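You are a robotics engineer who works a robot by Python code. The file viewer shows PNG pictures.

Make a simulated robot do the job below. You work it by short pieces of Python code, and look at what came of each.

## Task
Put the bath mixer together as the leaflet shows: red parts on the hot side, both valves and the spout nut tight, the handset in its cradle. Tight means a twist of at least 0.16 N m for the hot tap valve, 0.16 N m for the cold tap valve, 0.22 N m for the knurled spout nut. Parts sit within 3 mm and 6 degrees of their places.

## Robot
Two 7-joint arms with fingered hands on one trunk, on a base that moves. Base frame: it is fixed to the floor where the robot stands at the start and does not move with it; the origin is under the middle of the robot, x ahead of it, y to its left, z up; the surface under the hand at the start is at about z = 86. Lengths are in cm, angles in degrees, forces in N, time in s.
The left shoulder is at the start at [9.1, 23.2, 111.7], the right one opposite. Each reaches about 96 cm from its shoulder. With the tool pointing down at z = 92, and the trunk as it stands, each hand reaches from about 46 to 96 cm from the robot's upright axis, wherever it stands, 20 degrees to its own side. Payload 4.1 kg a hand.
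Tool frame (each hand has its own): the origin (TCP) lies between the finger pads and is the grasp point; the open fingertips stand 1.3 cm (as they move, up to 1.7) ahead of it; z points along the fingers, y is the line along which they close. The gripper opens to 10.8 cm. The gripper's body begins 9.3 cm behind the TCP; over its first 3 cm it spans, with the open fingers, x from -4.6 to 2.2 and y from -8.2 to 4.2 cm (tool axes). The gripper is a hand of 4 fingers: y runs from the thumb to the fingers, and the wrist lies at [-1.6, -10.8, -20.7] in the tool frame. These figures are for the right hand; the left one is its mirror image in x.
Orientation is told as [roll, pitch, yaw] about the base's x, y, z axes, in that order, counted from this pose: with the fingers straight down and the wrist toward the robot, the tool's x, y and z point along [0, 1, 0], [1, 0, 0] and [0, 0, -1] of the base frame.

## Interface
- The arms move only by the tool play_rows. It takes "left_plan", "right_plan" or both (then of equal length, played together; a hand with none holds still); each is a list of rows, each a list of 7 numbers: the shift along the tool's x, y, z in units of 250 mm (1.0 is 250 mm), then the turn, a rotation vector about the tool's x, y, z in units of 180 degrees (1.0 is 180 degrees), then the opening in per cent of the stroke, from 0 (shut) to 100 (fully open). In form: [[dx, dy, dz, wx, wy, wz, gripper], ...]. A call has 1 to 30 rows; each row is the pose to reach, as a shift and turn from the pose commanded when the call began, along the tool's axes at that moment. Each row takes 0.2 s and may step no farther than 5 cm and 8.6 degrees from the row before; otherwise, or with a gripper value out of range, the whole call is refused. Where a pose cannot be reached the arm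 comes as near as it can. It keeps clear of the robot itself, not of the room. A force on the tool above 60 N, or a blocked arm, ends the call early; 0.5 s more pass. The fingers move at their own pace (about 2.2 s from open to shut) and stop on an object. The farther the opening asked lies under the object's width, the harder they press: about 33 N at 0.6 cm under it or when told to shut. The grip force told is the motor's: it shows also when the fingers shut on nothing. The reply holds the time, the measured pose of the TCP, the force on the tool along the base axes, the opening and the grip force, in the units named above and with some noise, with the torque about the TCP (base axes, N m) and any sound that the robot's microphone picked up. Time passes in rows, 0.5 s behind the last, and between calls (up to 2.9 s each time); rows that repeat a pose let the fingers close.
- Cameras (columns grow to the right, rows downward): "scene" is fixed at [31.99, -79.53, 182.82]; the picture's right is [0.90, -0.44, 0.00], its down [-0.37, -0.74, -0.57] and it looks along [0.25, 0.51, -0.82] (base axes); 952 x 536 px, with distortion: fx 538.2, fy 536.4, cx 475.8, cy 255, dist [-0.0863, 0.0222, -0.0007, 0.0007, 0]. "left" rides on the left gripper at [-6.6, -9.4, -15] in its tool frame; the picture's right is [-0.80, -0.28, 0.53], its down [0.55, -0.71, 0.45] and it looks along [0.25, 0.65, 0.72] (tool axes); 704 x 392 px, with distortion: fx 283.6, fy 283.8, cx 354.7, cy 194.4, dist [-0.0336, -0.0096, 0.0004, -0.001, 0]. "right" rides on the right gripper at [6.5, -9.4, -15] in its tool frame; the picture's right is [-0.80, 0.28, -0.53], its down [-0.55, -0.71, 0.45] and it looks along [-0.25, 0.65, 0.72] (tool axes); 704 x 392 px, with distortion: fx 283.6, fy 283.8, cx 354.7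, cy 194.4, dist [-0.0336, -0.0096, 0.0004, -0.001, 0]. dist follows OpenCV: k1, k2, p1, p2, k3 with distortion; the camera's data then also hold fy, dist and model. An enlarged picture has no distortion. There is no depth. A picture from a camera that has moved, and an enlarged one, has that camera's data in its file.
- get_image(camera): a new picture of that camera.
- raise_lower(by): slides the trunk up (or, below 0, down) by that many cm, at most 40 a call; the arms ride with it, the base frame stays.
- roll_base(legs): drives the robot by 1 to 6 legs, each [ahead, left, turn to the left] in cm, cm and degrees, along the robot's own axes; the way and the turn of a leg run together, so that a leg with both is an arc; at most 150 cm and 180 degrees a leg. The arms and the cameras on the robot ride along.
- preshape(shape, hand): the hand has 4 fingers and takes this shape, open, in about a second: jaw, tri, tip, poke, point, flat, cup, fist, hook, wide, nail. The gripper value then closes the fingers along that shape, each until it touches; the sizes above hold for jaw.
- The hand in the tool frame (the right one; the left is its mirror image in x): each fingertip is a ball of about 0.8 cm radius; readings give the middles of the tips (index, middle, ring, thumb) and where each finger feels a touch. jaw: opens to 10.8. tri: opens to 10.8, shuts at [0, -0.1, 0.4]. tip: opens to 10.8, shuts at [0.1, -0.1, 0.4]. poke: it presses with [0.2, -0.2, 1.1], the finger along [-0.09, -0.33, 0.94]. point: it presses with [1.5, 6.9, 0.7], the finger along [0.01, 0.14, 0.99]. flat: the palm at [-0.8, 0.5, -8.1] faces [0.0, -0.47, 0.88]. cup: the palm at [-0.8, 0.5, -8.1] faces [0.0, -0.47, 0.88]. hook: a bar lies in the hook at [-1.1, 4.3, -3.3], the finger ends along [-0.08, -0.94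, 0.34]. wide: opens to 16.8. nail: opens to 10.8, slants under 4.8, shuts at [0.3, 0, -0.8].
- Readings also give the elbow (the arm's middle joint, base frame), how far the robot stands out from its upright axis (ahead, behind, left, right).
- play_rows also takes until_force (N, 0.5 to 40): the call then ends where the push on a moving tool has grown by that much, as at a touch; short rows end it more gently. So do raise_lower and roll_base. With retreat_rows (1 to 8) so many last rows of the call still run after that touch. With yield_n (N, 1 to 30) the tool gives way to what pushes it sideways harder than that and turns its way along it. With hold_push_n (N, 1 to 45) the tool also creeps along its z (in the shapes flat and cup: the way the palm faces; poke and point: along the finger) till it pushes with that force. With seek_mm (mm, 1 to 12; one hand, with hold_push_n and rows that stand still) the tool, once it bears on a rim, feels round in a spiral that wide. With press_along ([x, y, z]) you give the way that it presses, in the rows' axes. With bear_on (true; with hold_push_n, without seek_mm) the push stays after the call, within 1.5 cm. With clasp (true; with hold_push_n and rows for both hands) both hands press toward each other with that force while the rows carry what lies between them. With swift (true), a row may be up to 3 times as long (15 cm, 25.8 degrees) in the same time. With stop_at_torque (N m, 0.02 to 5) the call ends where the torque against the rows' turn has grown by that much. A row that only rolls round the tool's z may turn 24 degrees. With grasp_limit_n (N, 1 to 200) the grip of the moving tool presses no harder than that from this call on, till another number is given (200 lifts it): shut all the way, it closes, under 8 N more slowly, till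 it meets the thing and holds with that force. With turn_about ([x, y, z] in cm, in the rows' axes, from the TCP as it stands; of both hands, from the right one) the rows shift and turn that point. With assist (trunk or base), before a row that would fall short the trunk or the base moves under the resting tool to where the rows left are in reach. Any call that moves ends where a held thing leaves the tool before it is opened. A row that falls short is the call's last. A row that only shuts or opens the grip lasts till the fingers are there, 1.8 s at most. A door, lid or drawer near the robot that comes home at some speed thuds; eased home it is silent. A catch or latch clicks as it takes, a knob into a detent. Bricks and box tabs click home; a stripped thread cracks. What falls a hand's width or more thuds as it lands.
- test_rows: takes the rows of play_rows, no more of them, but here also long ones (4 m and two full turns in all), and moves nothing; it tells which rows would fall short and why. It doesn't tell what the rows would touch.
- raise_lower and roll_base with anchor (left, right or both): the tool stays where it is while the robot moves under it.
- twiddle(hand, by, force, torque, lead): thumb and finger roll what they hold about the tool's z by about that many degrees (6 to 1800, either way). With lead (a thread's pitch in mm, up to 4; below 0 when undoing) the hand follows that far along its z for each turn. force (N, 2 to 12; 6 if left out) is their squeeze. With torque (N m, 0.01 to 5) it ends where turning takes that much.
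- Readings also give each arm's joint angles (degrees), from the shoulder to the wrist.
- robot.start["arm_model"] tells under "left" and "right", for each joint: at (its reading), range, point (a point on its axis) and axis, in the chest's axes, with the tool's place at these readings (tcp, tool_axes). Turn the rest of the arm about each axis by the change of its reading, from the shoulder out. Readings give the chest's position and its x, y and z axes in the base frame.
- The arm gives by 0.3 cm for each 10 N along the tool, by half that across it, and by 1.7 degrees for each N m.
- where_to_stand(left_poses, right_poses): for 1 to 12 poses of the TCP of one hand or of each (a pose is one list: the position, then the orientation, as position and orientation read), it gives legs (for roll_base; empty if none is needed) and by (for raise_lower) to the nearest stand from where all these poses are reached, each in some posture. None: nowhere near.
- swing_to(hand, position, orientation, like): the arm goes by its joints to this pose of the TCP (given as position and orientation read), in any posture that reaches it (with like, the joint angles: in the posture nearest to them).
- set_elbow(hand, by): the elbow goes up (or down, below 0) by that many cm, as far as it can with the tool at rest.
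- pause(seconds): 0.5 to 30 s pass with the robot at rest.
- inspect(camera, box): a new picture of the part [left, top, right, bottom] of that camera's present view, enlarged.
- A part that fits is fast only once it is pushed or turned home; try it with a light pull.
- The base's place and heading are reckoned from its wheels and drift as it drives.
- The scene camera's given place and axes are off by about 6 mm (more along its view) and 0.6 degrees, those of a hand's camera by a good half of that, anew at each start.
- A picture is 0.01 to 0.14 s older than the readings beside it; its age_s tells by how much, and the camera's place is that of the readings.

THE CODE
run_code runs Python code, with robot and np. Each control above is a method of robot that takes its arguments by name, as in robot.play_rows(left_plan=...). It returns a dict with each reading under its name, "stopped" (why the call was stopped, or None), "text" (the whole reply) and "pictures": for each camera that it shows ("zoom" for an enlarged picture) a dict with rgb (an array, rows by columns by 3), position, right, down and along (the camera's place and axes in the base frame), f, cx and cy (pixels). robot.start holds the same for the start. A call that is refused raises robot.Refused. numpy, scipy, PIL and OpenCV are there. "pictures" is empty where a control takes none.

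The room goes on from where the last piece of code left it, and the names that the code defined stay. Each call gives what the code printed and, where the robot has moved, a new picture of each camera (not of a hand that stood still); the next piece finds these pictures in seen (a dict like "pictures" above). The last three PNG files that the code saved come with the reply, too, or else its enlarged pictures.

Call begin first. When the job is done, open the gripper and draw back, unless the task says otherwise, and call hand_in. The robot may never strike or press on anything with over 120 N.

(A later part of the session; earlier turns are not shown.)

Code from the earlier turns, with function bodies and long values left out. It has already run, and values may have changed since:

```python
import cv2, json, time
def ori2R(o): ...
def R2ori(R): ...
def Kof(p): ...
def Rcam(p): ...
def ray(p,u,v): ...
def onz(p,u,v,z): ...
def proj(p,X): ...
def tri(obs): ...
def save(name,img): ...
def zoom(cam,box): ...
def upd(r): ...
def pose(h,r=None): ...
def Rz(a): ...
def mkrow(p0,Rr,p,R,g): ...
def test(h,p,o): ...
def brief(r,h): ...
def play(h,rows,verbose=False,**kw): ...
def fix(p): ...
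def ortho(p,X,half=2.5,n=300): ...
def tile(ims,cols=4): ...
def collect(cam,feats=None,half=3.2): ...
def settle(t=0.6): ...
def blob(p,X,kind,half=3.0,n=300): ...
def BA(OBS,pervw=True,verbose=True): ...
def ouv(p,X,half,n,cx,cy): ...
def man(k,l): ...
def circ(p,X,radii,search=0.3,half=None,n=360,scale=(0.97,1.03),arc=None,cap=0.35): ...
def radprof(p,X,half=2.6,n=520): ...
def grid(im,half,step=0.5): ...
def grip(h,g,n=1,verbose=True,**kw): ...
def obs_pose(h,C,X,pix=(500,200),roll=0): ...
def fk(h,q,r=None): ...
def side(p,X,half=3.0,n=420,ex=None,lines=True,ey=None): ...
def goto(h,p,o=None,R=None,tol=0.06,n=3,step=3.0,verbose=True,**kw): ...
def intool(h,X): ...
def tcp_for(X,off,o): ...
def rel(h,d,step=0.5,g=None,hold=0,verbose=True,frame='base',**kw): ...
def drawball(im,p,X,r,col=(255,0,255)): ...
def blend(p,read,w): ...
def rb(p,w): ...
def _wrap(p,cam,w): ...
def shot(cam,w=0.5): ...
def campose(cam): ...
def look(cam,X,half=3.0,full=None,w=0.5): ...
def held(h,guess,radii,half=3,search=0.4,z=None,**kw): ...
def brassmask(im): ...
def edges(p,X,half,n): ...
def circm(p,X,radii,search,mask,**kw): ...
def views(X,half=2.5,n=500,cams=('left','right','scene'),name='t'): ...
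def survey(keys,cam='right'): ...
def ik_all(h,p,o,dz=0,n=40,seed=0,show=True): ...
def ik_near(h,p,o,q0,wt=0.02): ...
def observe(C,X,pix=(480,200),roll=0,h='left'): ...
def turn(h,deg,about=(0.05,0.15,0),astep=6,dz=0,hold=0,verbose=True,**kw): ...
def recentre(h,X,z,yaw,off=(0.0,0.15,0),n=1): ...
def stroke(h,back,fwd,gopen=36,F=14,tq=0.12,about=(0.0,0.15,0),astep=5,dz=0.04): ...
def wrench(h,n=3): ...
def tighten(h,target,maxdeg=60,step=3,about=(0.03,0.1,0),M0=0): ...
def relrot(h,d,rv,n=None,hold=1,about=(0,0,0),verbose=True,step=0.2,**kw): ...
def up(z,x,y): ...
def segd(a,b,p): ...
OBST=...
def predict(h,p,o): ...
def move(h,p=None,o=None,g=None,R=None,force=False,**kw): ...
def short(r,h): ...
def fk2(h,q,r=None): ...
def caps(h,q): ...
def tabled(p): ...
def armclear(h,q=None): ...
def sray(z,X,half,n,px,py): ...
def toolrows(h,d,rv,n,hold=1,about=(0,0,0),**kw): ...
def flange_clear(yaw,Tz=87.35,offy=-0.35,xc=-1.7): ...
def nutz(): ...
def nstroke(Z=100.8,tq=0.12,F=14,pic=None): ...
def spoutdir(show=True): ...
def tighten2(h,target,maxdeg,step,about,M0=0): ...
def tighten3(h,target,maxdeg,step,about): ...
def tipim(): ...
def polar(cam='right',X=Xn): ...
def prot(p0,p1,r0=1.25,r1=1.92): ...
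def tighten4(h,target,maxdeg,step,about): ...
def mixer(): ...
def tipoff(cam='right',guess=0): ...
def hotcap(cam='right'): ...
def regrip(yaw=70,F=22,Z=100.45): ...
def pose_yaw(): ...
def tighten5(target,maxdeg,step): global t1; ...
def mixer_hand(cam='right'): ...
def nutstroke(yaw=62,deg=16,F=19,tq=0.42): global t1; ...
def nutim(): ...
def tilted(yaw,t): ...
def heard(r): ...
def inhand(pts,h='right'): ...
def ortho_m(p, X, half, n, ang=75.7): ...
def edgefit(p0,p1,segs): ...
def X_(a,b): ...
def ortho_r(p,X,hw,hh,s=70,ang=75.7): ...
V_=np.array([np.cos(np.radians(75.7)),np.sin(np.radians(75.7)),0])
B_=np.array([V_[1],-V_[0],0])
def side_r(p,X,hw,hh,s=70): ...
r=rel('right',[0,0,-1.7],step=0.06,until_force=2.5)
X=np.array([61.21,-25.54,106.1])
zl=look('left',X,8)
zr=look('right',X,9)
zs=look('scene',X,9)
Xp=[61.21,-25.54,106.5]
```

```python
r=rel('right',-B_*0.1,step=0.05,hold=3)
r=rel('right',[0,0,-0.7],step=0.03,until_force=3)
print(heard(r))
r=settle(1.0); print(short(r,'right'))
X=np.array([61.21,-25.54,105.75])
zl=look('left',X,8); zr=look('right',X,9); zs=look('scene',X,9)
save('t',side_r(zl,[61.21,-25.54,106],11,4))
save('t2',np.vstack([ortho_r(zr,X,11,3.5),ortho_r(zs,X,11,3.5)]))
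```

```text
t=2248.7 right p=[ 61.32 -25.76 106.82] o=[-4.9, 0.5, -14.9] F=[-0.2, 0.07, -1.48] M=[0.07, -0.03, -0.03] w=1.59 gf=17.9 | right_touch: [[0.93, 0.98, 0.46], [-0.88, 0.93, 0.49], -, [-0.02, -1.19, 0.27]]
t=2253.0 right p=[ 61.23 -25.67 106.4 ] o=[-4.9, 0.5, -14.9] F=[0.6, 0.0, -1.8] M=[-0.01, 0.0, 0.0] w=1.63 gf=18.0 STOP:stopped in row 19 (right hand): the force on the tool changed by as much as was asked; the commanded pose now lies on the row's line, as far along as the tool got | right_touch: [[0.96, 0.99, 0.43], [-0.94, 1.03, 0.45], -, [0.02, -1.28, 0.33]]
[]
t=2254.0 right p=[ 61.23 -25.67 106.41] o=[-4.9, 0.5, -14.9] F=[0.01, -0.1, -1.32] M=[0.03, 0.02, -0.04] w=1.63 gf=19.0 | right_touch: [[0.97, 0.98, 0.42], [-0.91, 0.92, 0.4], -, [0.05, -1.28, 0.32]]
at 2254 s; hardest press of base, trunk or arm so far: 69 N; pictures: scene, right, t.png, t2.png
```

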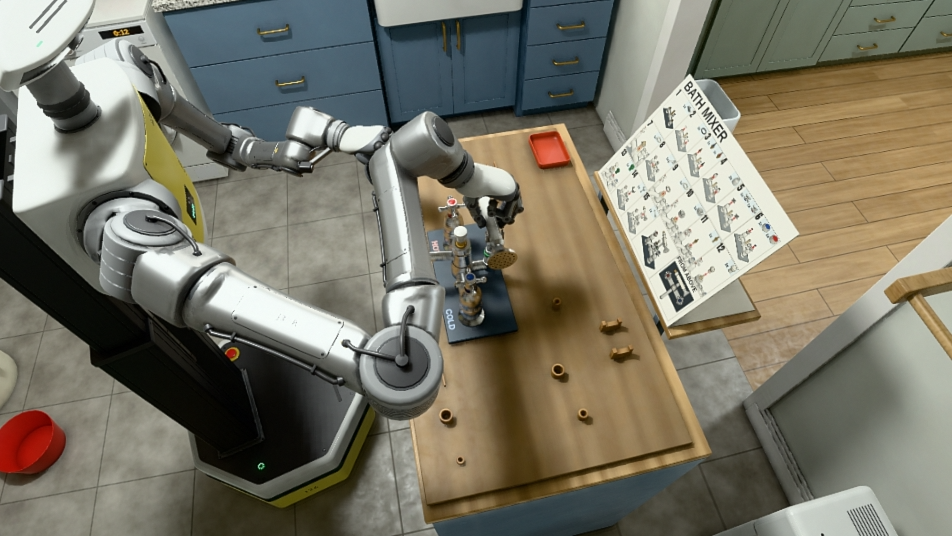

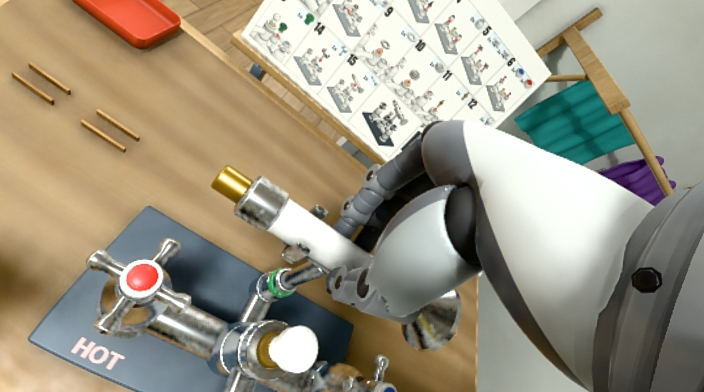

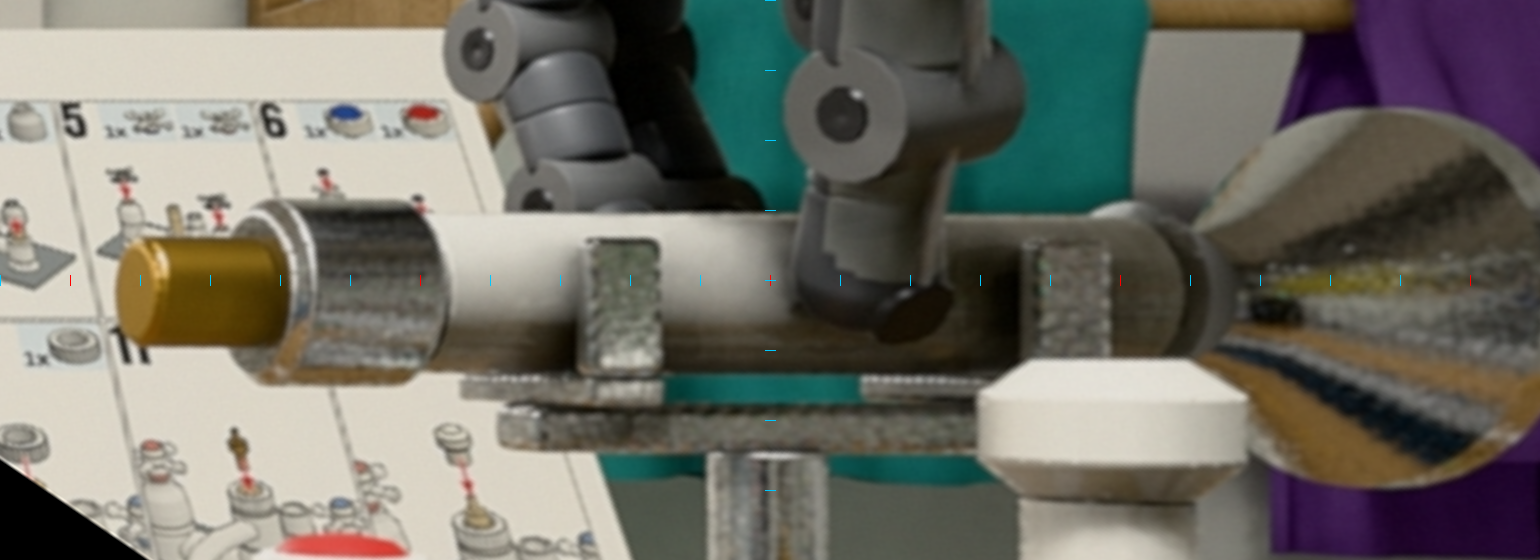

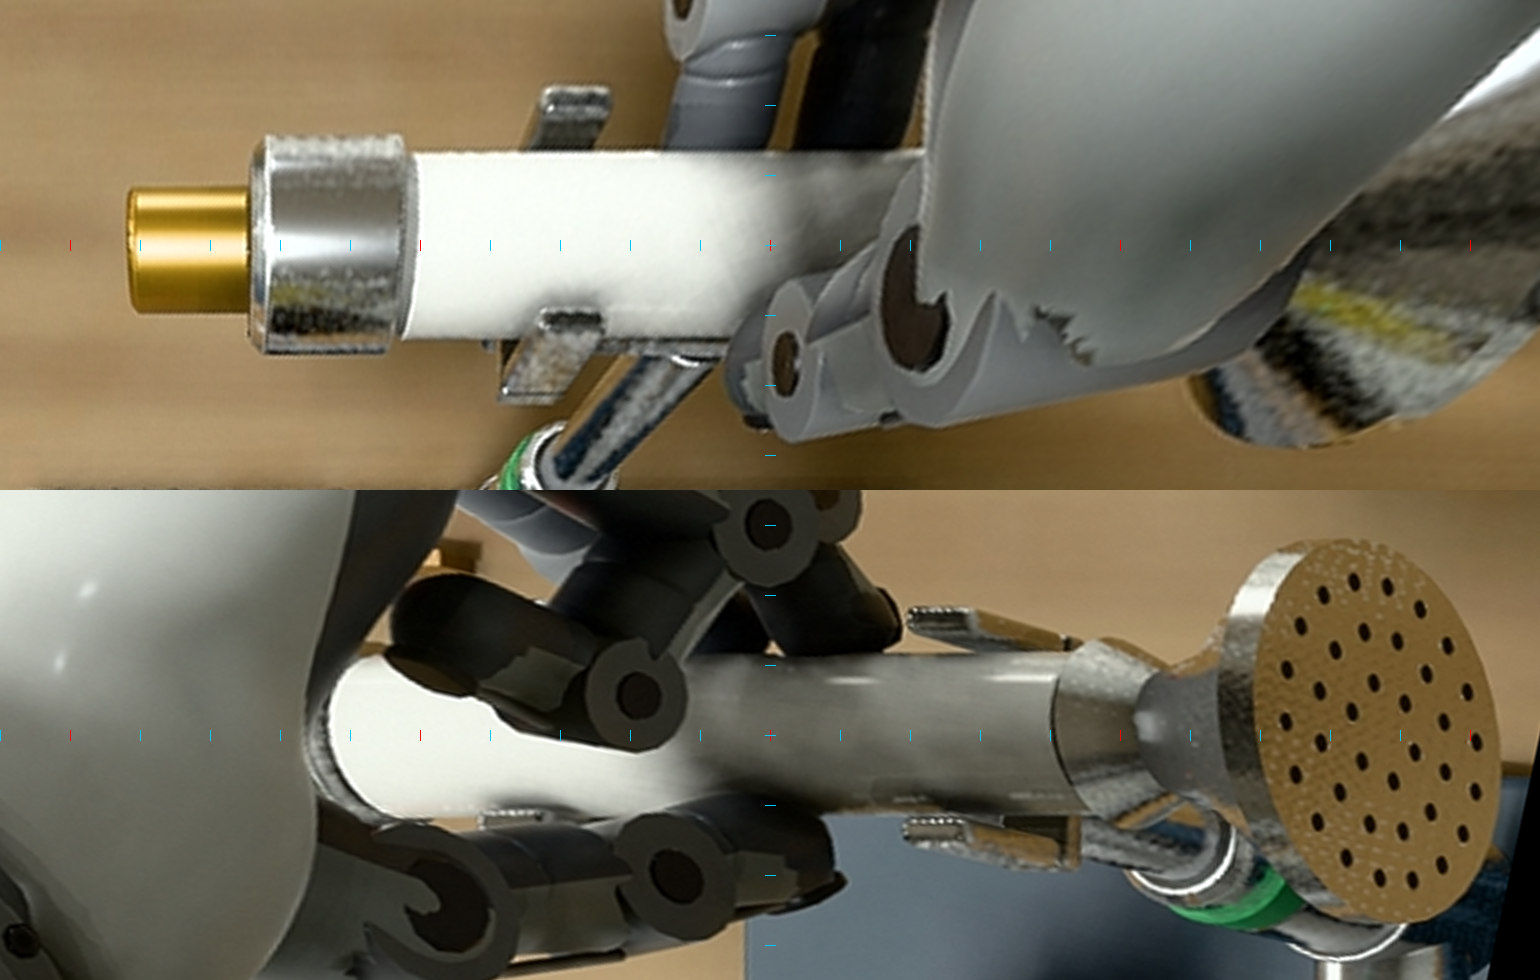

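```python
r=rel('right',V_*0.07,step=0.05,hold=2)
r=rel('right',[0,0,-0.7],step=0.03,until_force=8)
print(heard(r))
r=settle(1.0); print(short(r,'right'))
r=grip('right',0,n=2,grasp_limit_n=4,verbose=False); print(short(r,'right'))
r=grip('right',33,n=4,verbose=False); print(short(r,'right'))
r=settle(1.0); print(heard(r))
X=np.array([61.21,-25.54,105.75])
zl=look('left',X,8); zr=look('right',X,9); zs=look('scene',X,9)
save('t',side_r(zl,[61.21,-25.54,106],11,4))
save('t2',np.vstack([ortho_r(zr,X,11,3.5),ortho_r(zs,X,11,3.5)]))
```

```text
t=2255.3 right p=[ 61.24 -25.67 106.41] o=[-4.9, 0.5, -14.9] F=[0.07, -0.34, -1.44] M=[0.0, -0.01, 0.03] w=1.63 gf=18.3 | right_touch: [[0.93, 0.99, 0.28], [-0.91, 0.95, 0.42], -, [0.02, -1.28, 0.33]]
t=2258.5 right p=[ 61.26 -25.63 106.37] o=[-4.9, 0.5, -14.9] F=[-0.3, -0.4, 1.3] M=[0.0, 0.02, 0.0] w=1.63 gf=18.2 STOP:stopped in row 14 (right hand): the force on the tool changed by as much as was asked; the commanded pose now lies on the row's line, as far along as the tool got | right_touch: [[0.83, 0.99, 0.38], [-0.83, 1.01, 0.39], -, [-0.01, -1.28, 0.29]]
[]
t=2259.5 right p=[ 61.22 -25.62 106.43] o=[-4.9, 0.5, -14.9] F=[0.1, -0.89, 0.66] M=[-0.01, -0.02, -0.03] w=1.62 gf=17.7 | right_touch: [[0.93, 1.0, 0.35], [-0.93, 1.04, 0.4], -, [0.0, -1.3, 0.29]]
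t=2260.4 right p=[ 61.24 -25.6  106.42] o=[-4.9, 0.4, -14.9] F=[0.33, -1.23, 0.57] M=[-0.02, 0.01, 0.03] w=1.86 gf=5.2 | right_touch: [[0.89, 1.11, 0.42], [-0.9, 1.03, 0.4], -, [-0.13, -1.35, 0.34]]
t=2262.3 right p=[ 61.24 -25.56 106.28] o=[-4.9, 0.5, -14.9] F=[0.35, -0.21, 0.29] M=[0.0, -0.01, 0.0] w=3.54 gf=0.1
[]
at 2263 s; hardest press of base, trunk or arm so far: 69 N; pictures: scene, right, t.png, t2.png
```

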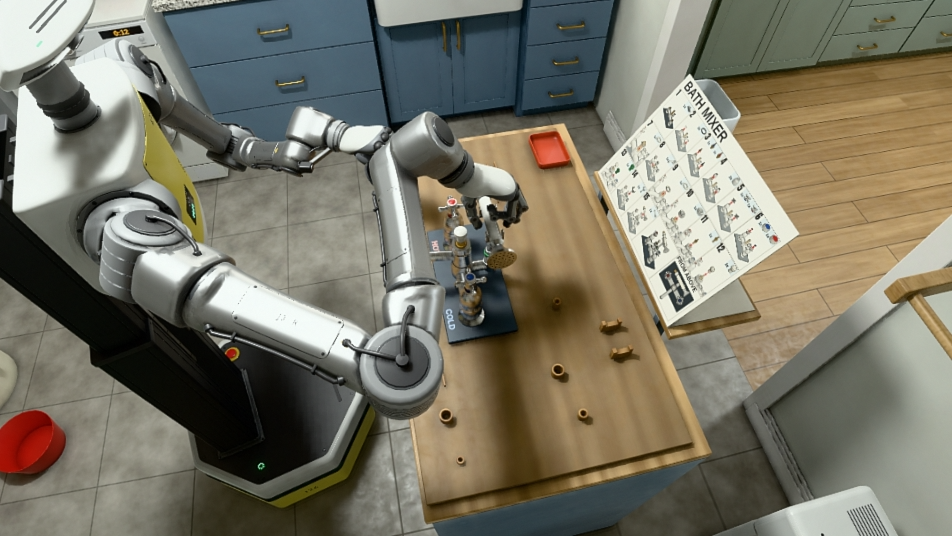

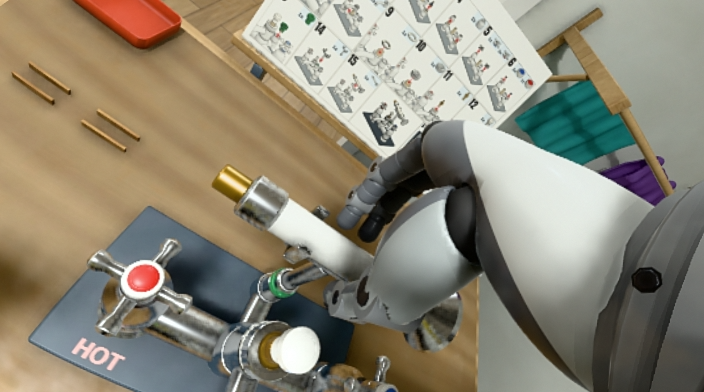

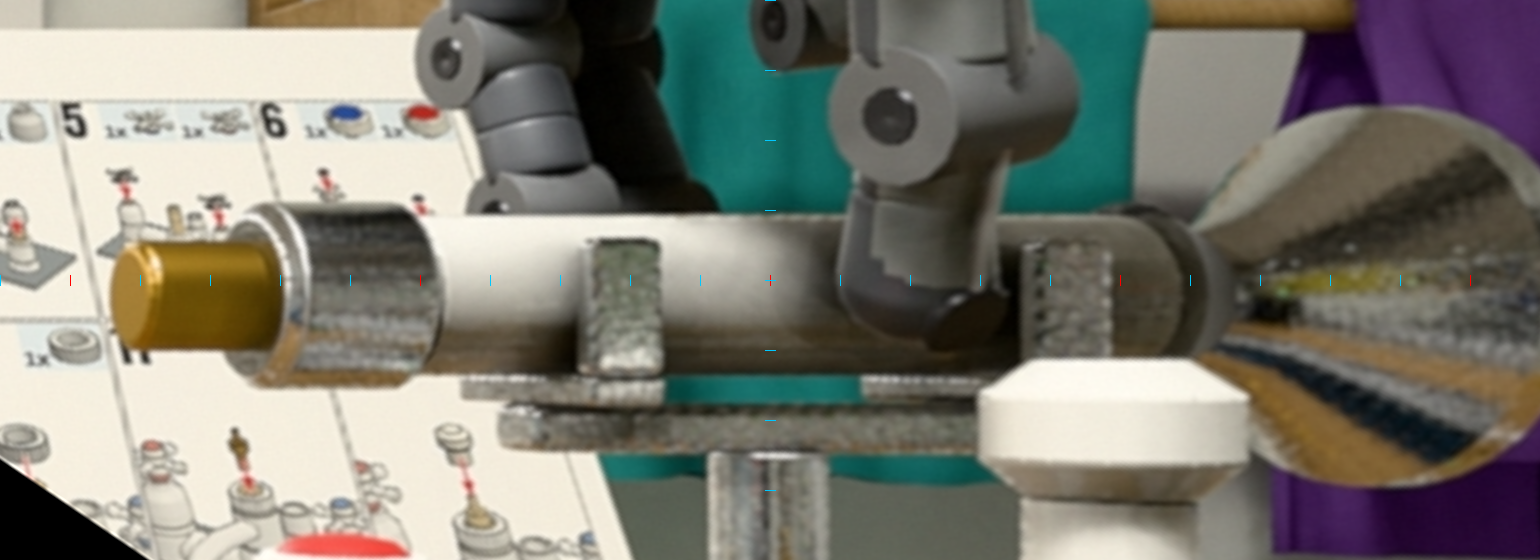

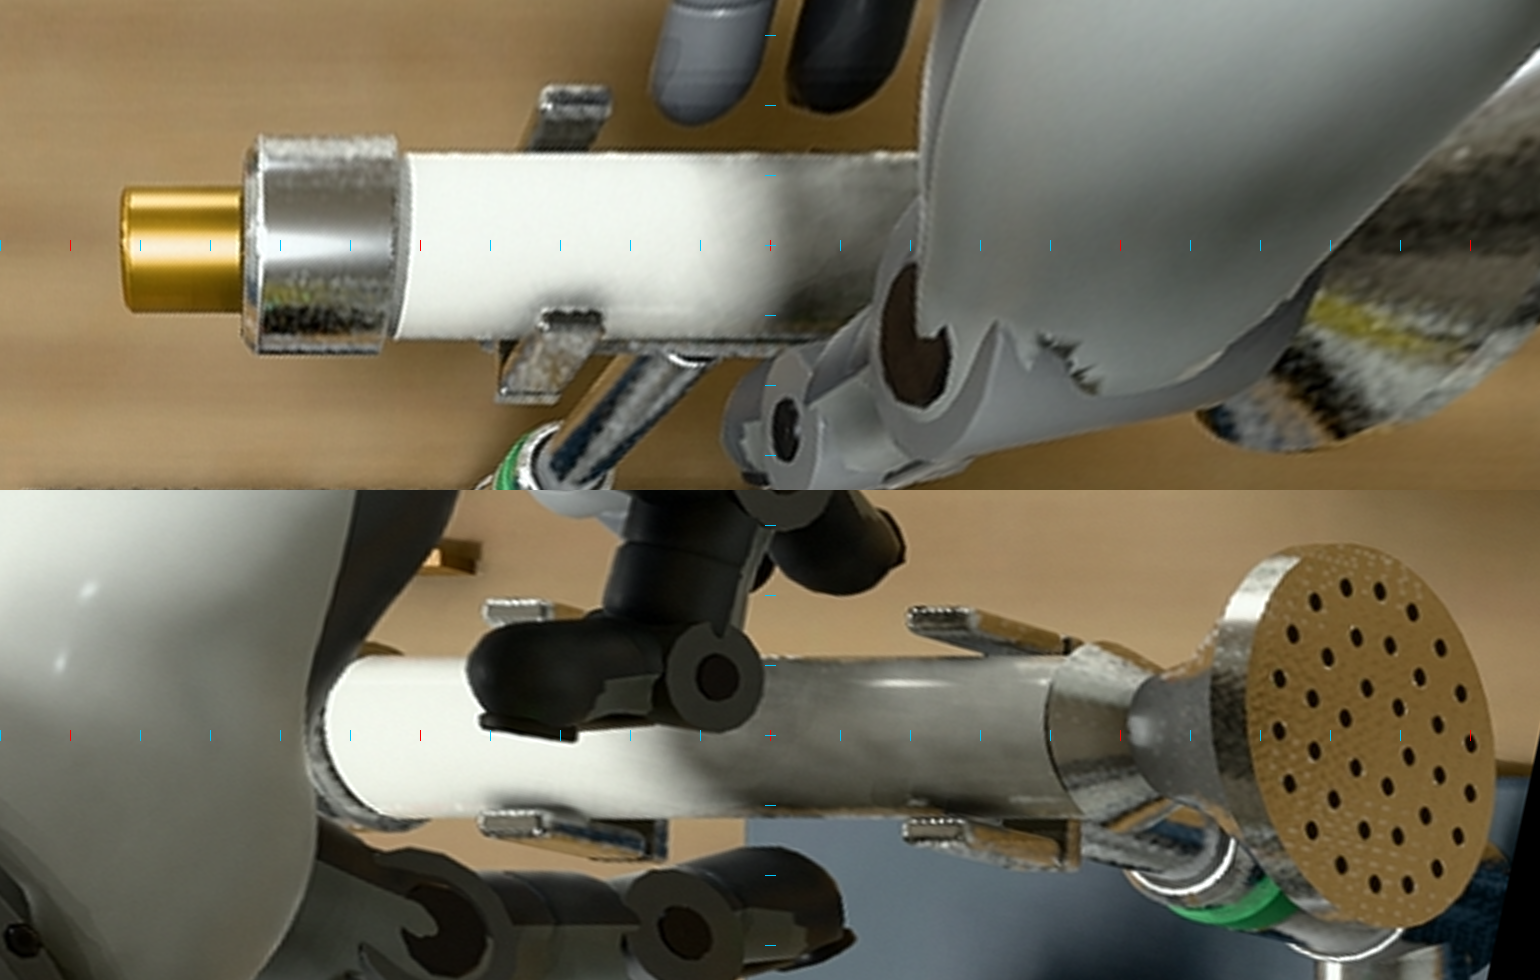

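```python
r=rel('right',[0,0,4],step=0.4,until_force=3)
r=rel('right',[0,0,7],step=1.2)
OBST['hs1']=([63.0,-18.5,105.8],2.0); OBST['hs2']=([59.2,-33.5,105.8],3.0)
r=move('right',[66,-52,116],[0,0,0],step=2.5)
r=settle(1.0)
print(armclear('right'))
zs=look('scene',[56,-24,98],15,w=1)
save('s',zs['rgb'])
zl=look('left',[56,-24,98],13,w=1)
save('l',zl['rgb'])
```

```text
t=2265.7 right p=[ 61.22 -25.36 110.24] o=[-4.9, 0.4, -14.9] F=[-0.8, -0.8, 0.6] M=[-0.02, -0.01, -0.01] w=3.54 gf=0.1
t=2267.4 right p=[ 61.22 -25.47 117.33] o=[-5.0, 0.5, -14.9] F=[-0.3, 0.2, 0.5] M=[0.01, -0.07, -0.01] w=3.54 gf=0.1
t=2270.0 right p=[ 66.   -52.22 116.05] o=[0.3, 0.0, -0.2] F=[-0.5, -0.4, 0.7] M=[-0.03, 0.04, -0.02] w=3.54 gf=0.0 | right joints allow a turn about the tool's z of: [160.0, -90.0] | hardest press of base, trunk or arm so far: 69 N | stops so far: 1
(22.8, 'cam-hs2')
at 2271 s; hardest press of base, trunk or arm so far: 69 N; pictures: scene, right, s.png, l.png
```

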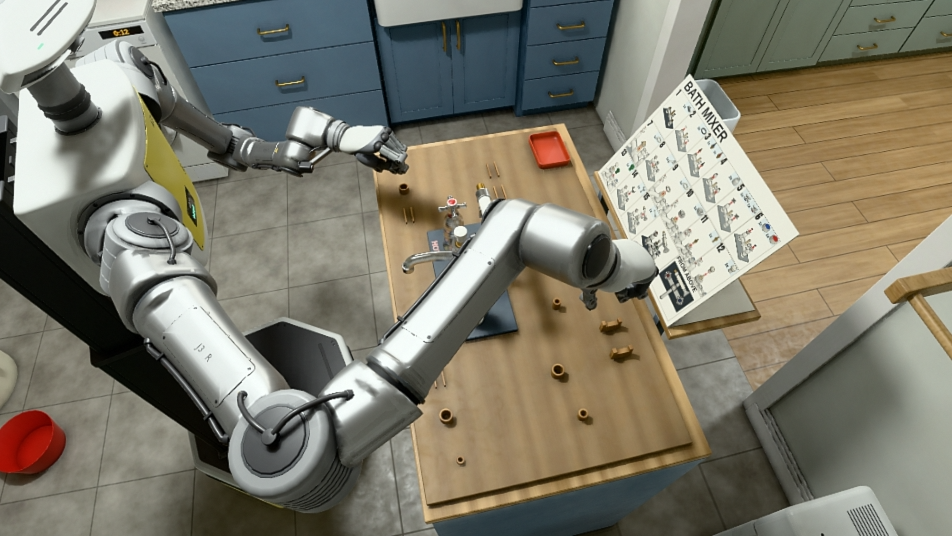

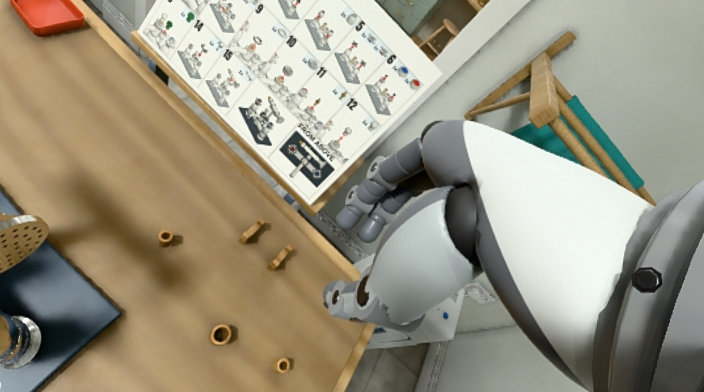

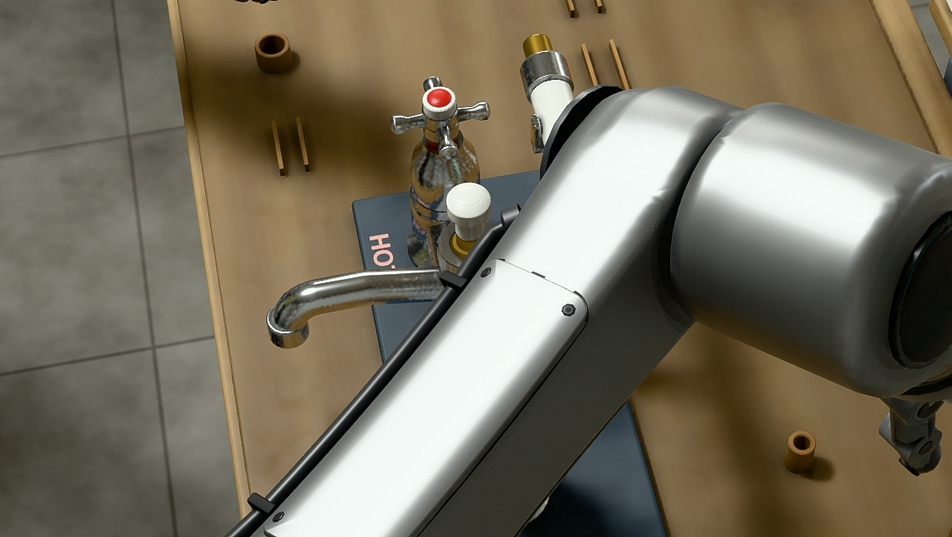

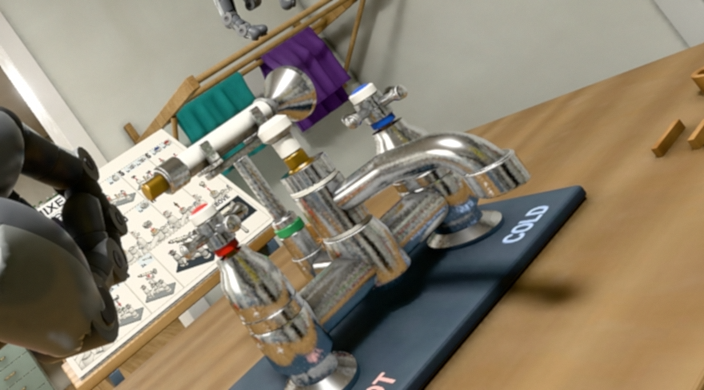

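```python
r=move('right',[56,-72,114],[0,0,-20],step=2.5)
r=settle(1.0)
print(armclear('right'))
C=np.array([55.57,-24.08,101.0])
zs=look('scene',[55,-24,98],13,w=1)
save('s',zs['rgb'])
def top(X,hw,hh,s,cam='scene'):
    z=look(cam,X,max(hw,hh)*0.9,w=1); return ortho_r(z,X,hw,hh,s)
H_=C+V_*9; K_=C-V_*9
save('t',np.hstack([top(H_,4,4,70),top(K_,4,4,70)]))
save('t2',np.vstack([top([61.21,-25.54,105.8],11,3.5,70),top([61.21,-25.54,106.55],11,3.5,70)]))
```

```text
t=2273.2 right p=[ 56.1  -71.84 113.96] o=[-0.3, -0.2, -19.8] F=[0.1, 0.3, 0.4] M=[0.03, 0.0, 0.01] w=3.54 gf=0.0 | right joints allow a turn about the tool's z of: [140.0, -80.0] | hardest press of base, trunk or arm so far: 69 N | stops so far: 1
(33.0, 'cam-hs2')
at 2274 s; hardest press of base, trunk or arm so far: 69 N; pictures: scene, right, s.png, t.png, t2.png
```

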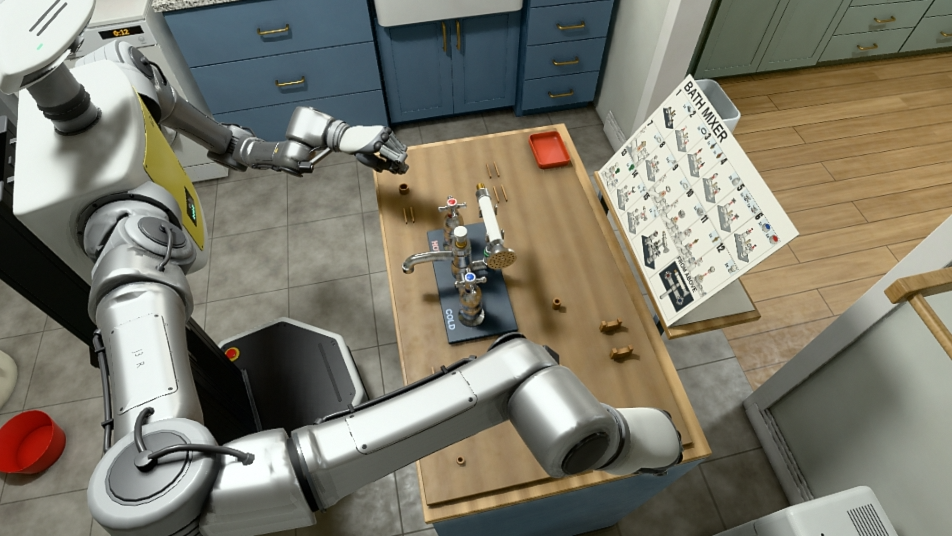

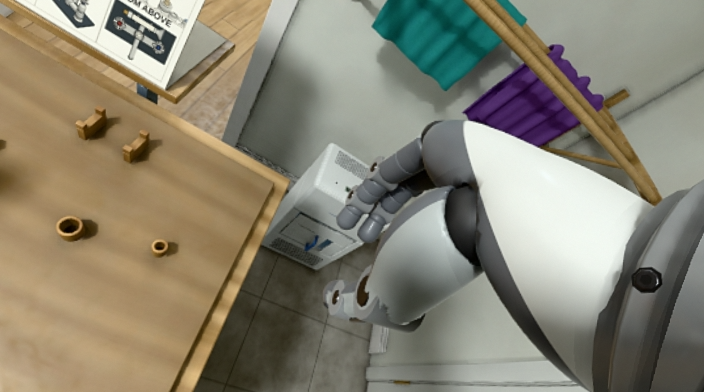

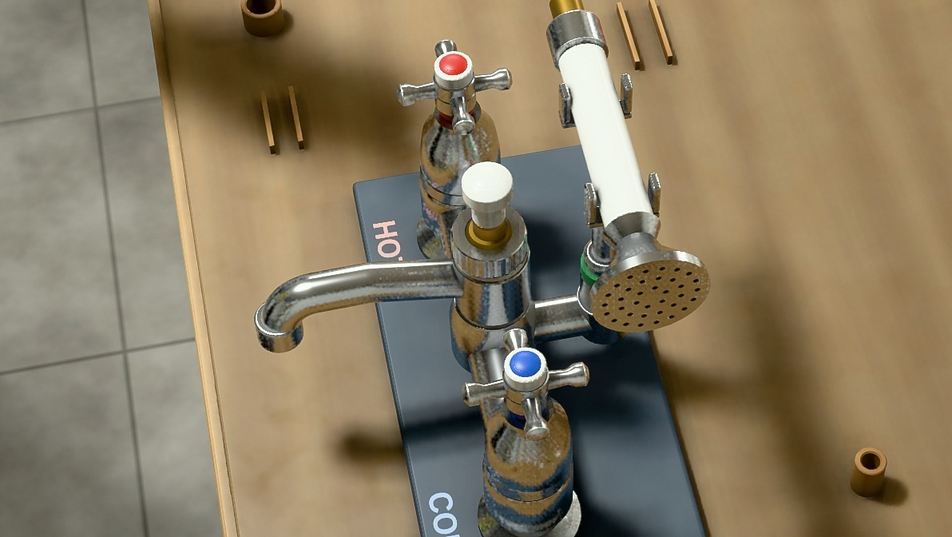

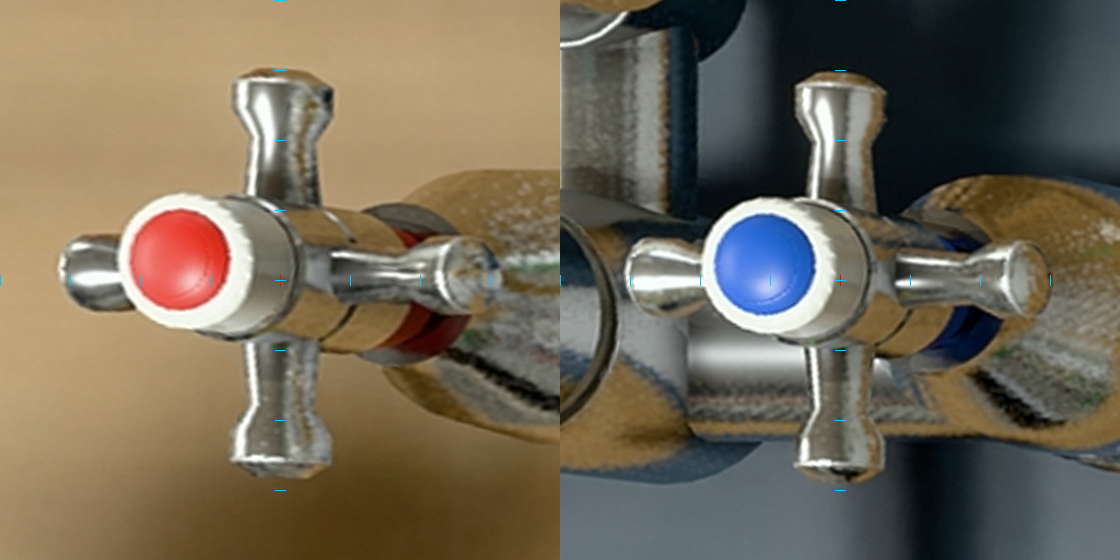

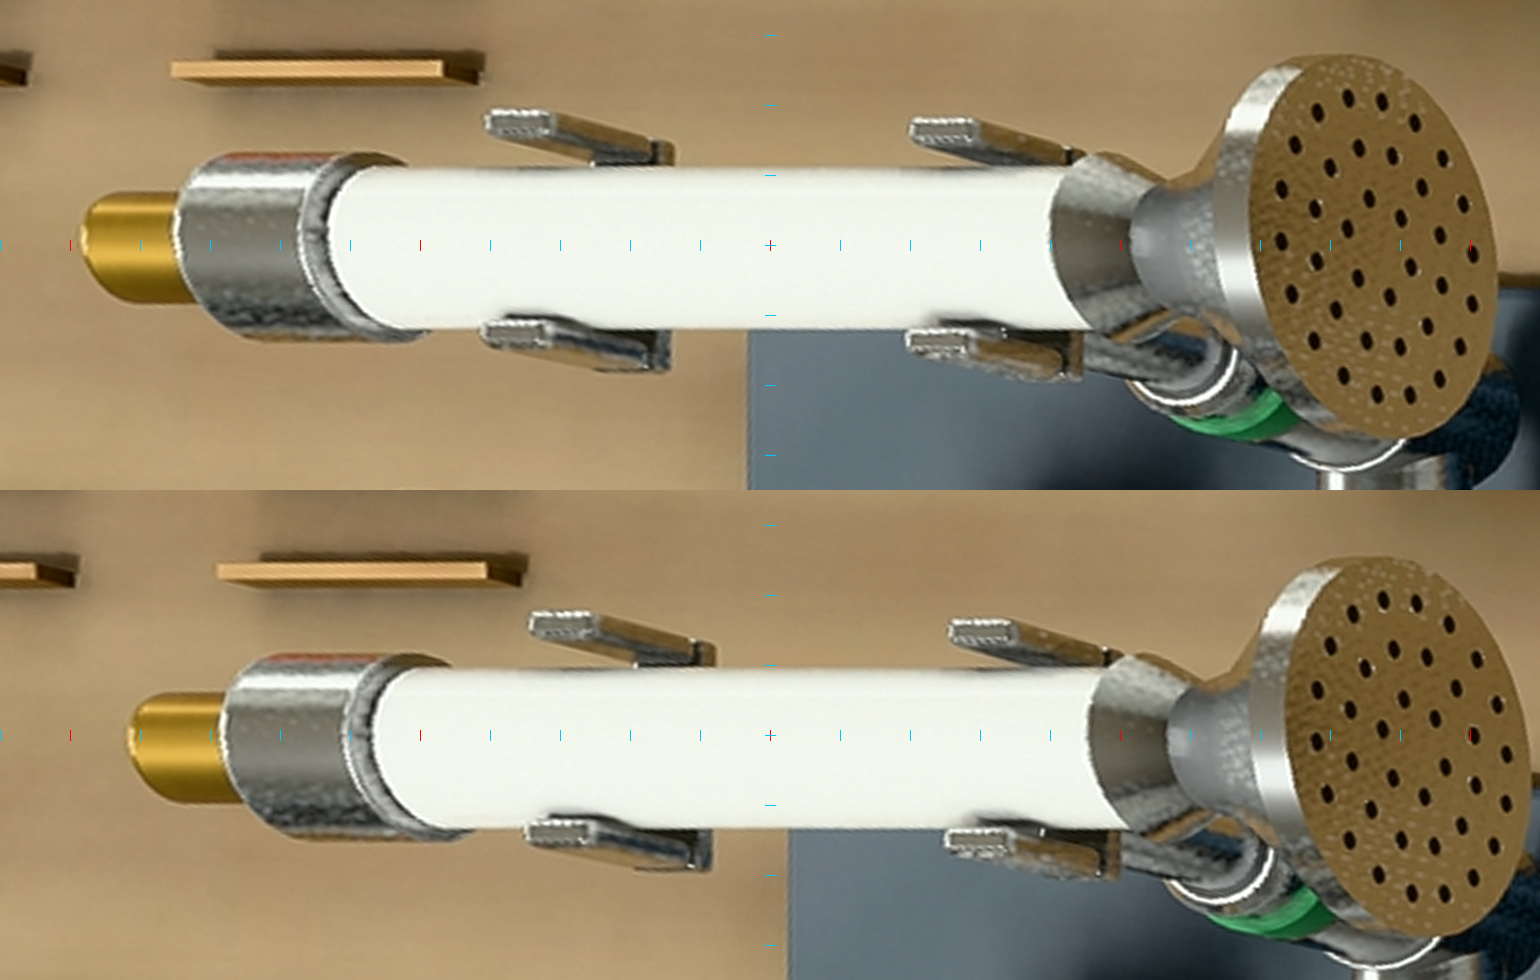

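```python
r=move('right',[76,-52,108],[0,0,-14],step=2.5)
r=move('right',[77,-45,103],[0,0,-14],step=2.0)
r=settle(1.0)
print(armclear('right'))
p=robot.get_image(camera='right')['pictures']['right']
save('r',p['rgb'])
```

```text
t=2277.0 right p=[ 76.01 -52.12 107.95] o=[0.0, 0.0, -14.1] F=[-0.1, -0.3, -0.4] M=[0.03, 0.01, 0.0] w=3.54 gf=0.0 | right joints allow a turn about the tool's z of: [100.0, -60.0] | hardest press of base, trunk or arm so far: 69 N | stops so far: 1
t=2278.4 right p=[ 77.02 -45.15 103.2 ] o=[0.0, -0.1, -14.1] F=[-0.3, 0.5, 0.6] M=[-0.02, -0.02, 0.04] w=3.54 gf=0.1 | right joints allow a turn about the tool's z of: [100.0, -80.0] | hardest press of base, trunk or arm so far: 69 N | stops so far: 1
(8.8, 'j6-hs2')
at 2279 s; hardest press of base, trunk or arm so far: 69 N; pictures: scene, right, r.png
```

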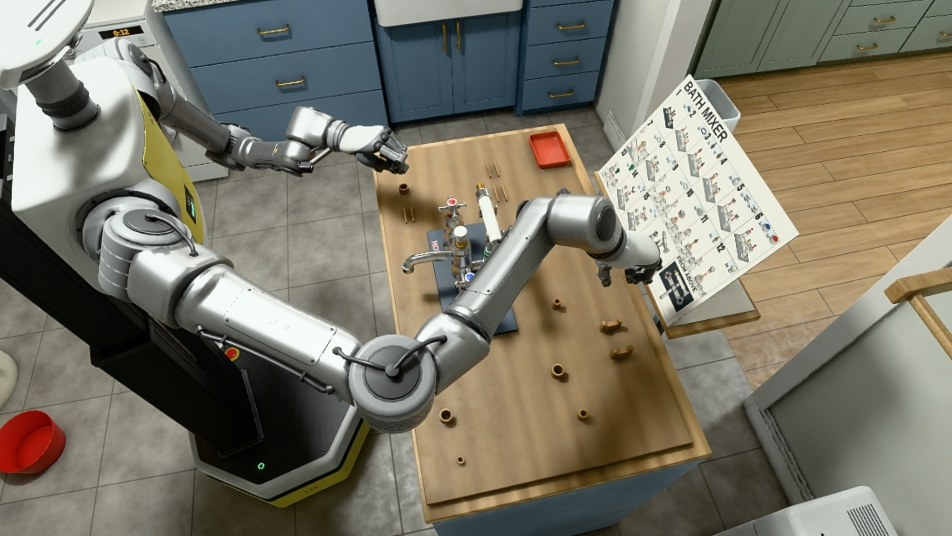

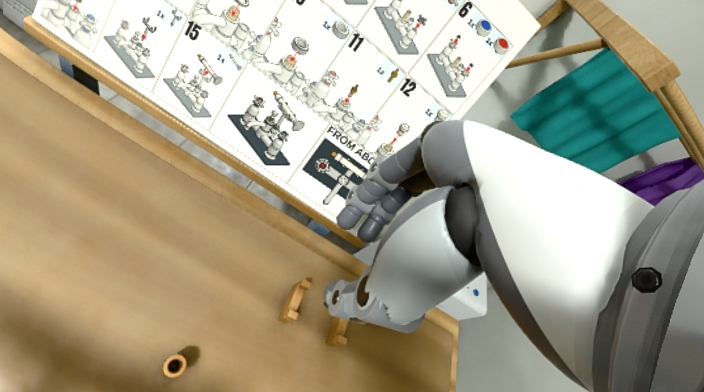

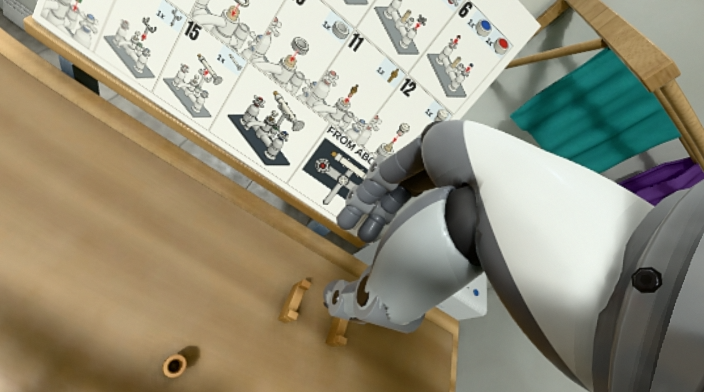

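```python
zA=robot.inspect(camera='right',box=[160,60,384,185])['pictures']['zoom']
save('a',cv2.resize(zA['rgb'],None,fx=2,fy=2,interpolation=cv2.INTER_CUBIC))
ims=[]
for X in ([57.8,-15.42,98.5],[55.57,-24.08,100.5],[53.4,-32.85,98.5]):
    z=look('left',X,5.5); ims.append(side(z,X,5,600))
save('t',np.hstack(ims))
```

```text
at 2279 s; hardest press of base, trunk or arm so far: 69 N; pictures: a.png, t.png
```

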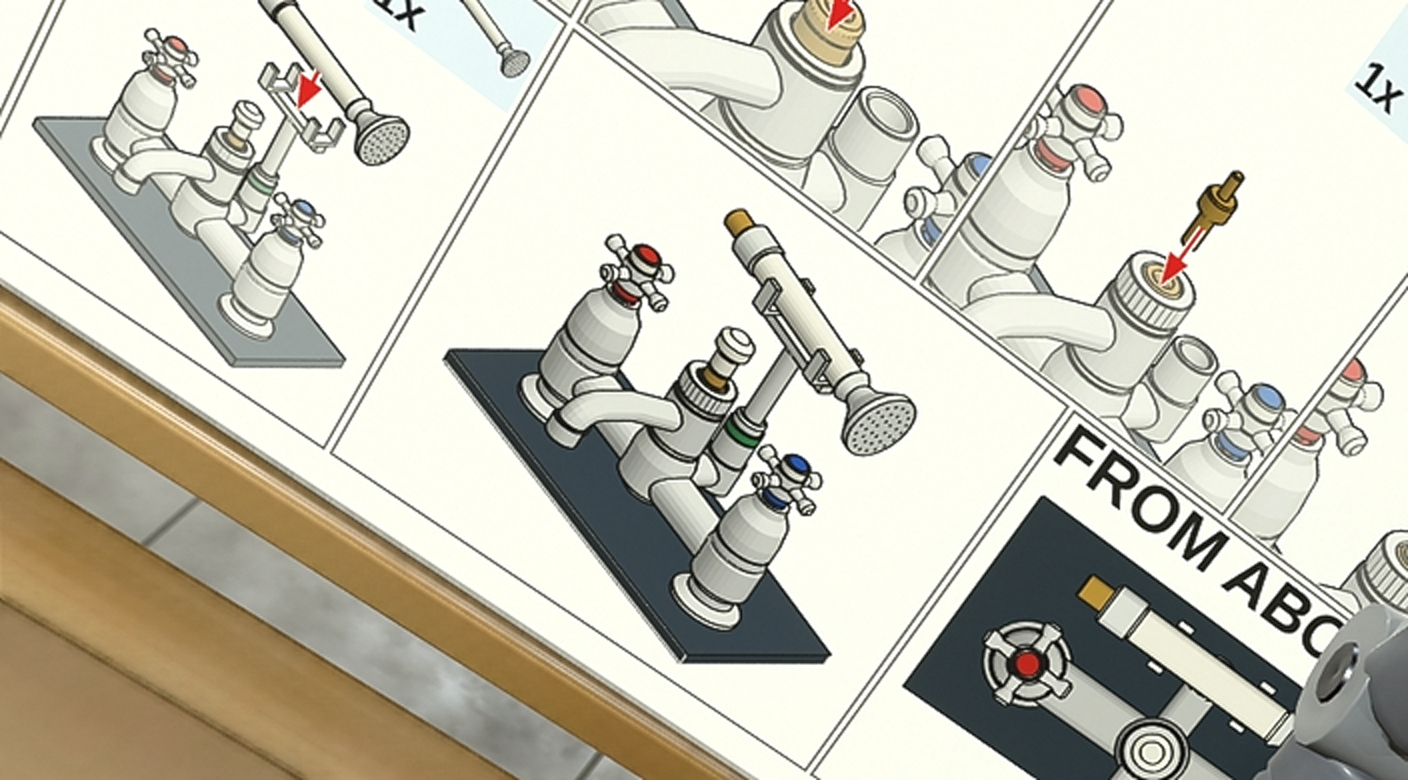

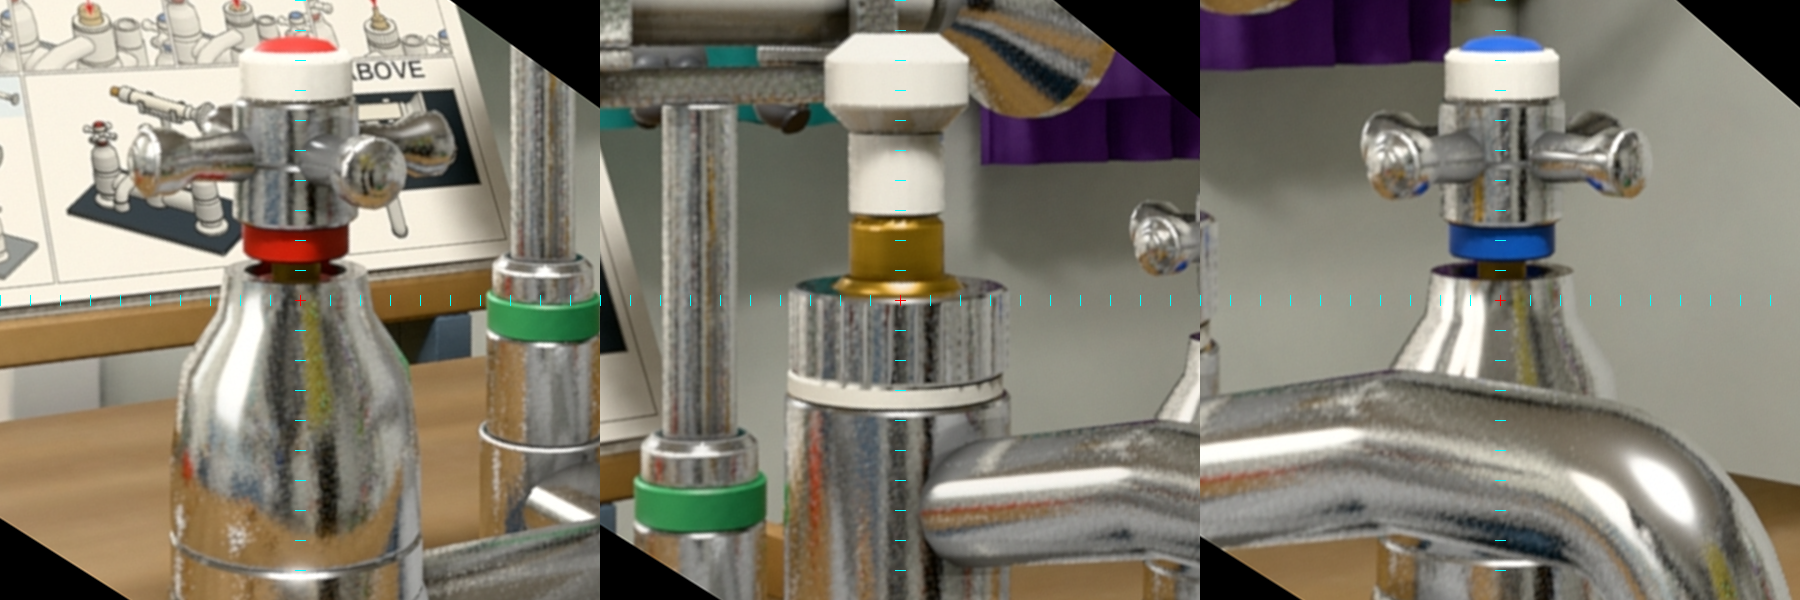

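```python
def raymap(zs_,uv):
    d=zA['along']+((uv[...,0:1]-zA['cx'])/zA['f'])*np.array(zA['right'])+((uv[...,1:2]-zA['cy'])/zA['f'])*np.array(zA['down'])
    zc=d@np.array(zs_['along']); return np.stack([d@np.array(zs_['right'])/zc*zs_['f']+zs_['cx'],d@np.array(zs_['down'])/zc*zs_['f']+zs_['cy']],-1)
zz=[robot.inspect(camera='right',box=b)['pictures']['zoom'] for b in ([210,82,328,148],[210,112,328,178])]
src=(np.float32([[574,31],[1066,412],[808,768],[334,450]])+0.5)/2-0.5
Wd,Hd=1400,1250
Hm=cv2.getPerspectiveTransform(np.float32([[0,0],[Wd,0],[Wd,Hd],[0,Hd]]),src.astype(np.float32))
yy,xx=np.mgrid[0:Hd,0:Wd]; uv=cv2.perspectiveTransform(np.stack([xx,yy],-1).reshape(-1,1,2).astype(np.float32),Hm).reshape(Hd,Wd,2)
out=cv2.remap(zA['rgb'],uv[...,0],uv[...,1],cv2.INTER_CUBIC)
for z in zz:
    m=raymap(z,uv).astype(np.float32); ok=(m[...,0]>2)&(m[...,0]<z['rgb'].shape[1]-3)&(m[...,1]>2)&(m[...,1]<z['rgb'].shape[0]-3)
    w=cv2.remap(z['rgb'],m[...,0],m[...,1],cv2.INTER_CUBIC); out[ok]=w[ok]
PANEL=out.copy(); save('a',out)
```

```text
at 2279 s; hardest press of base, trunk or arm so far: 69 N; pictures: a.png
```

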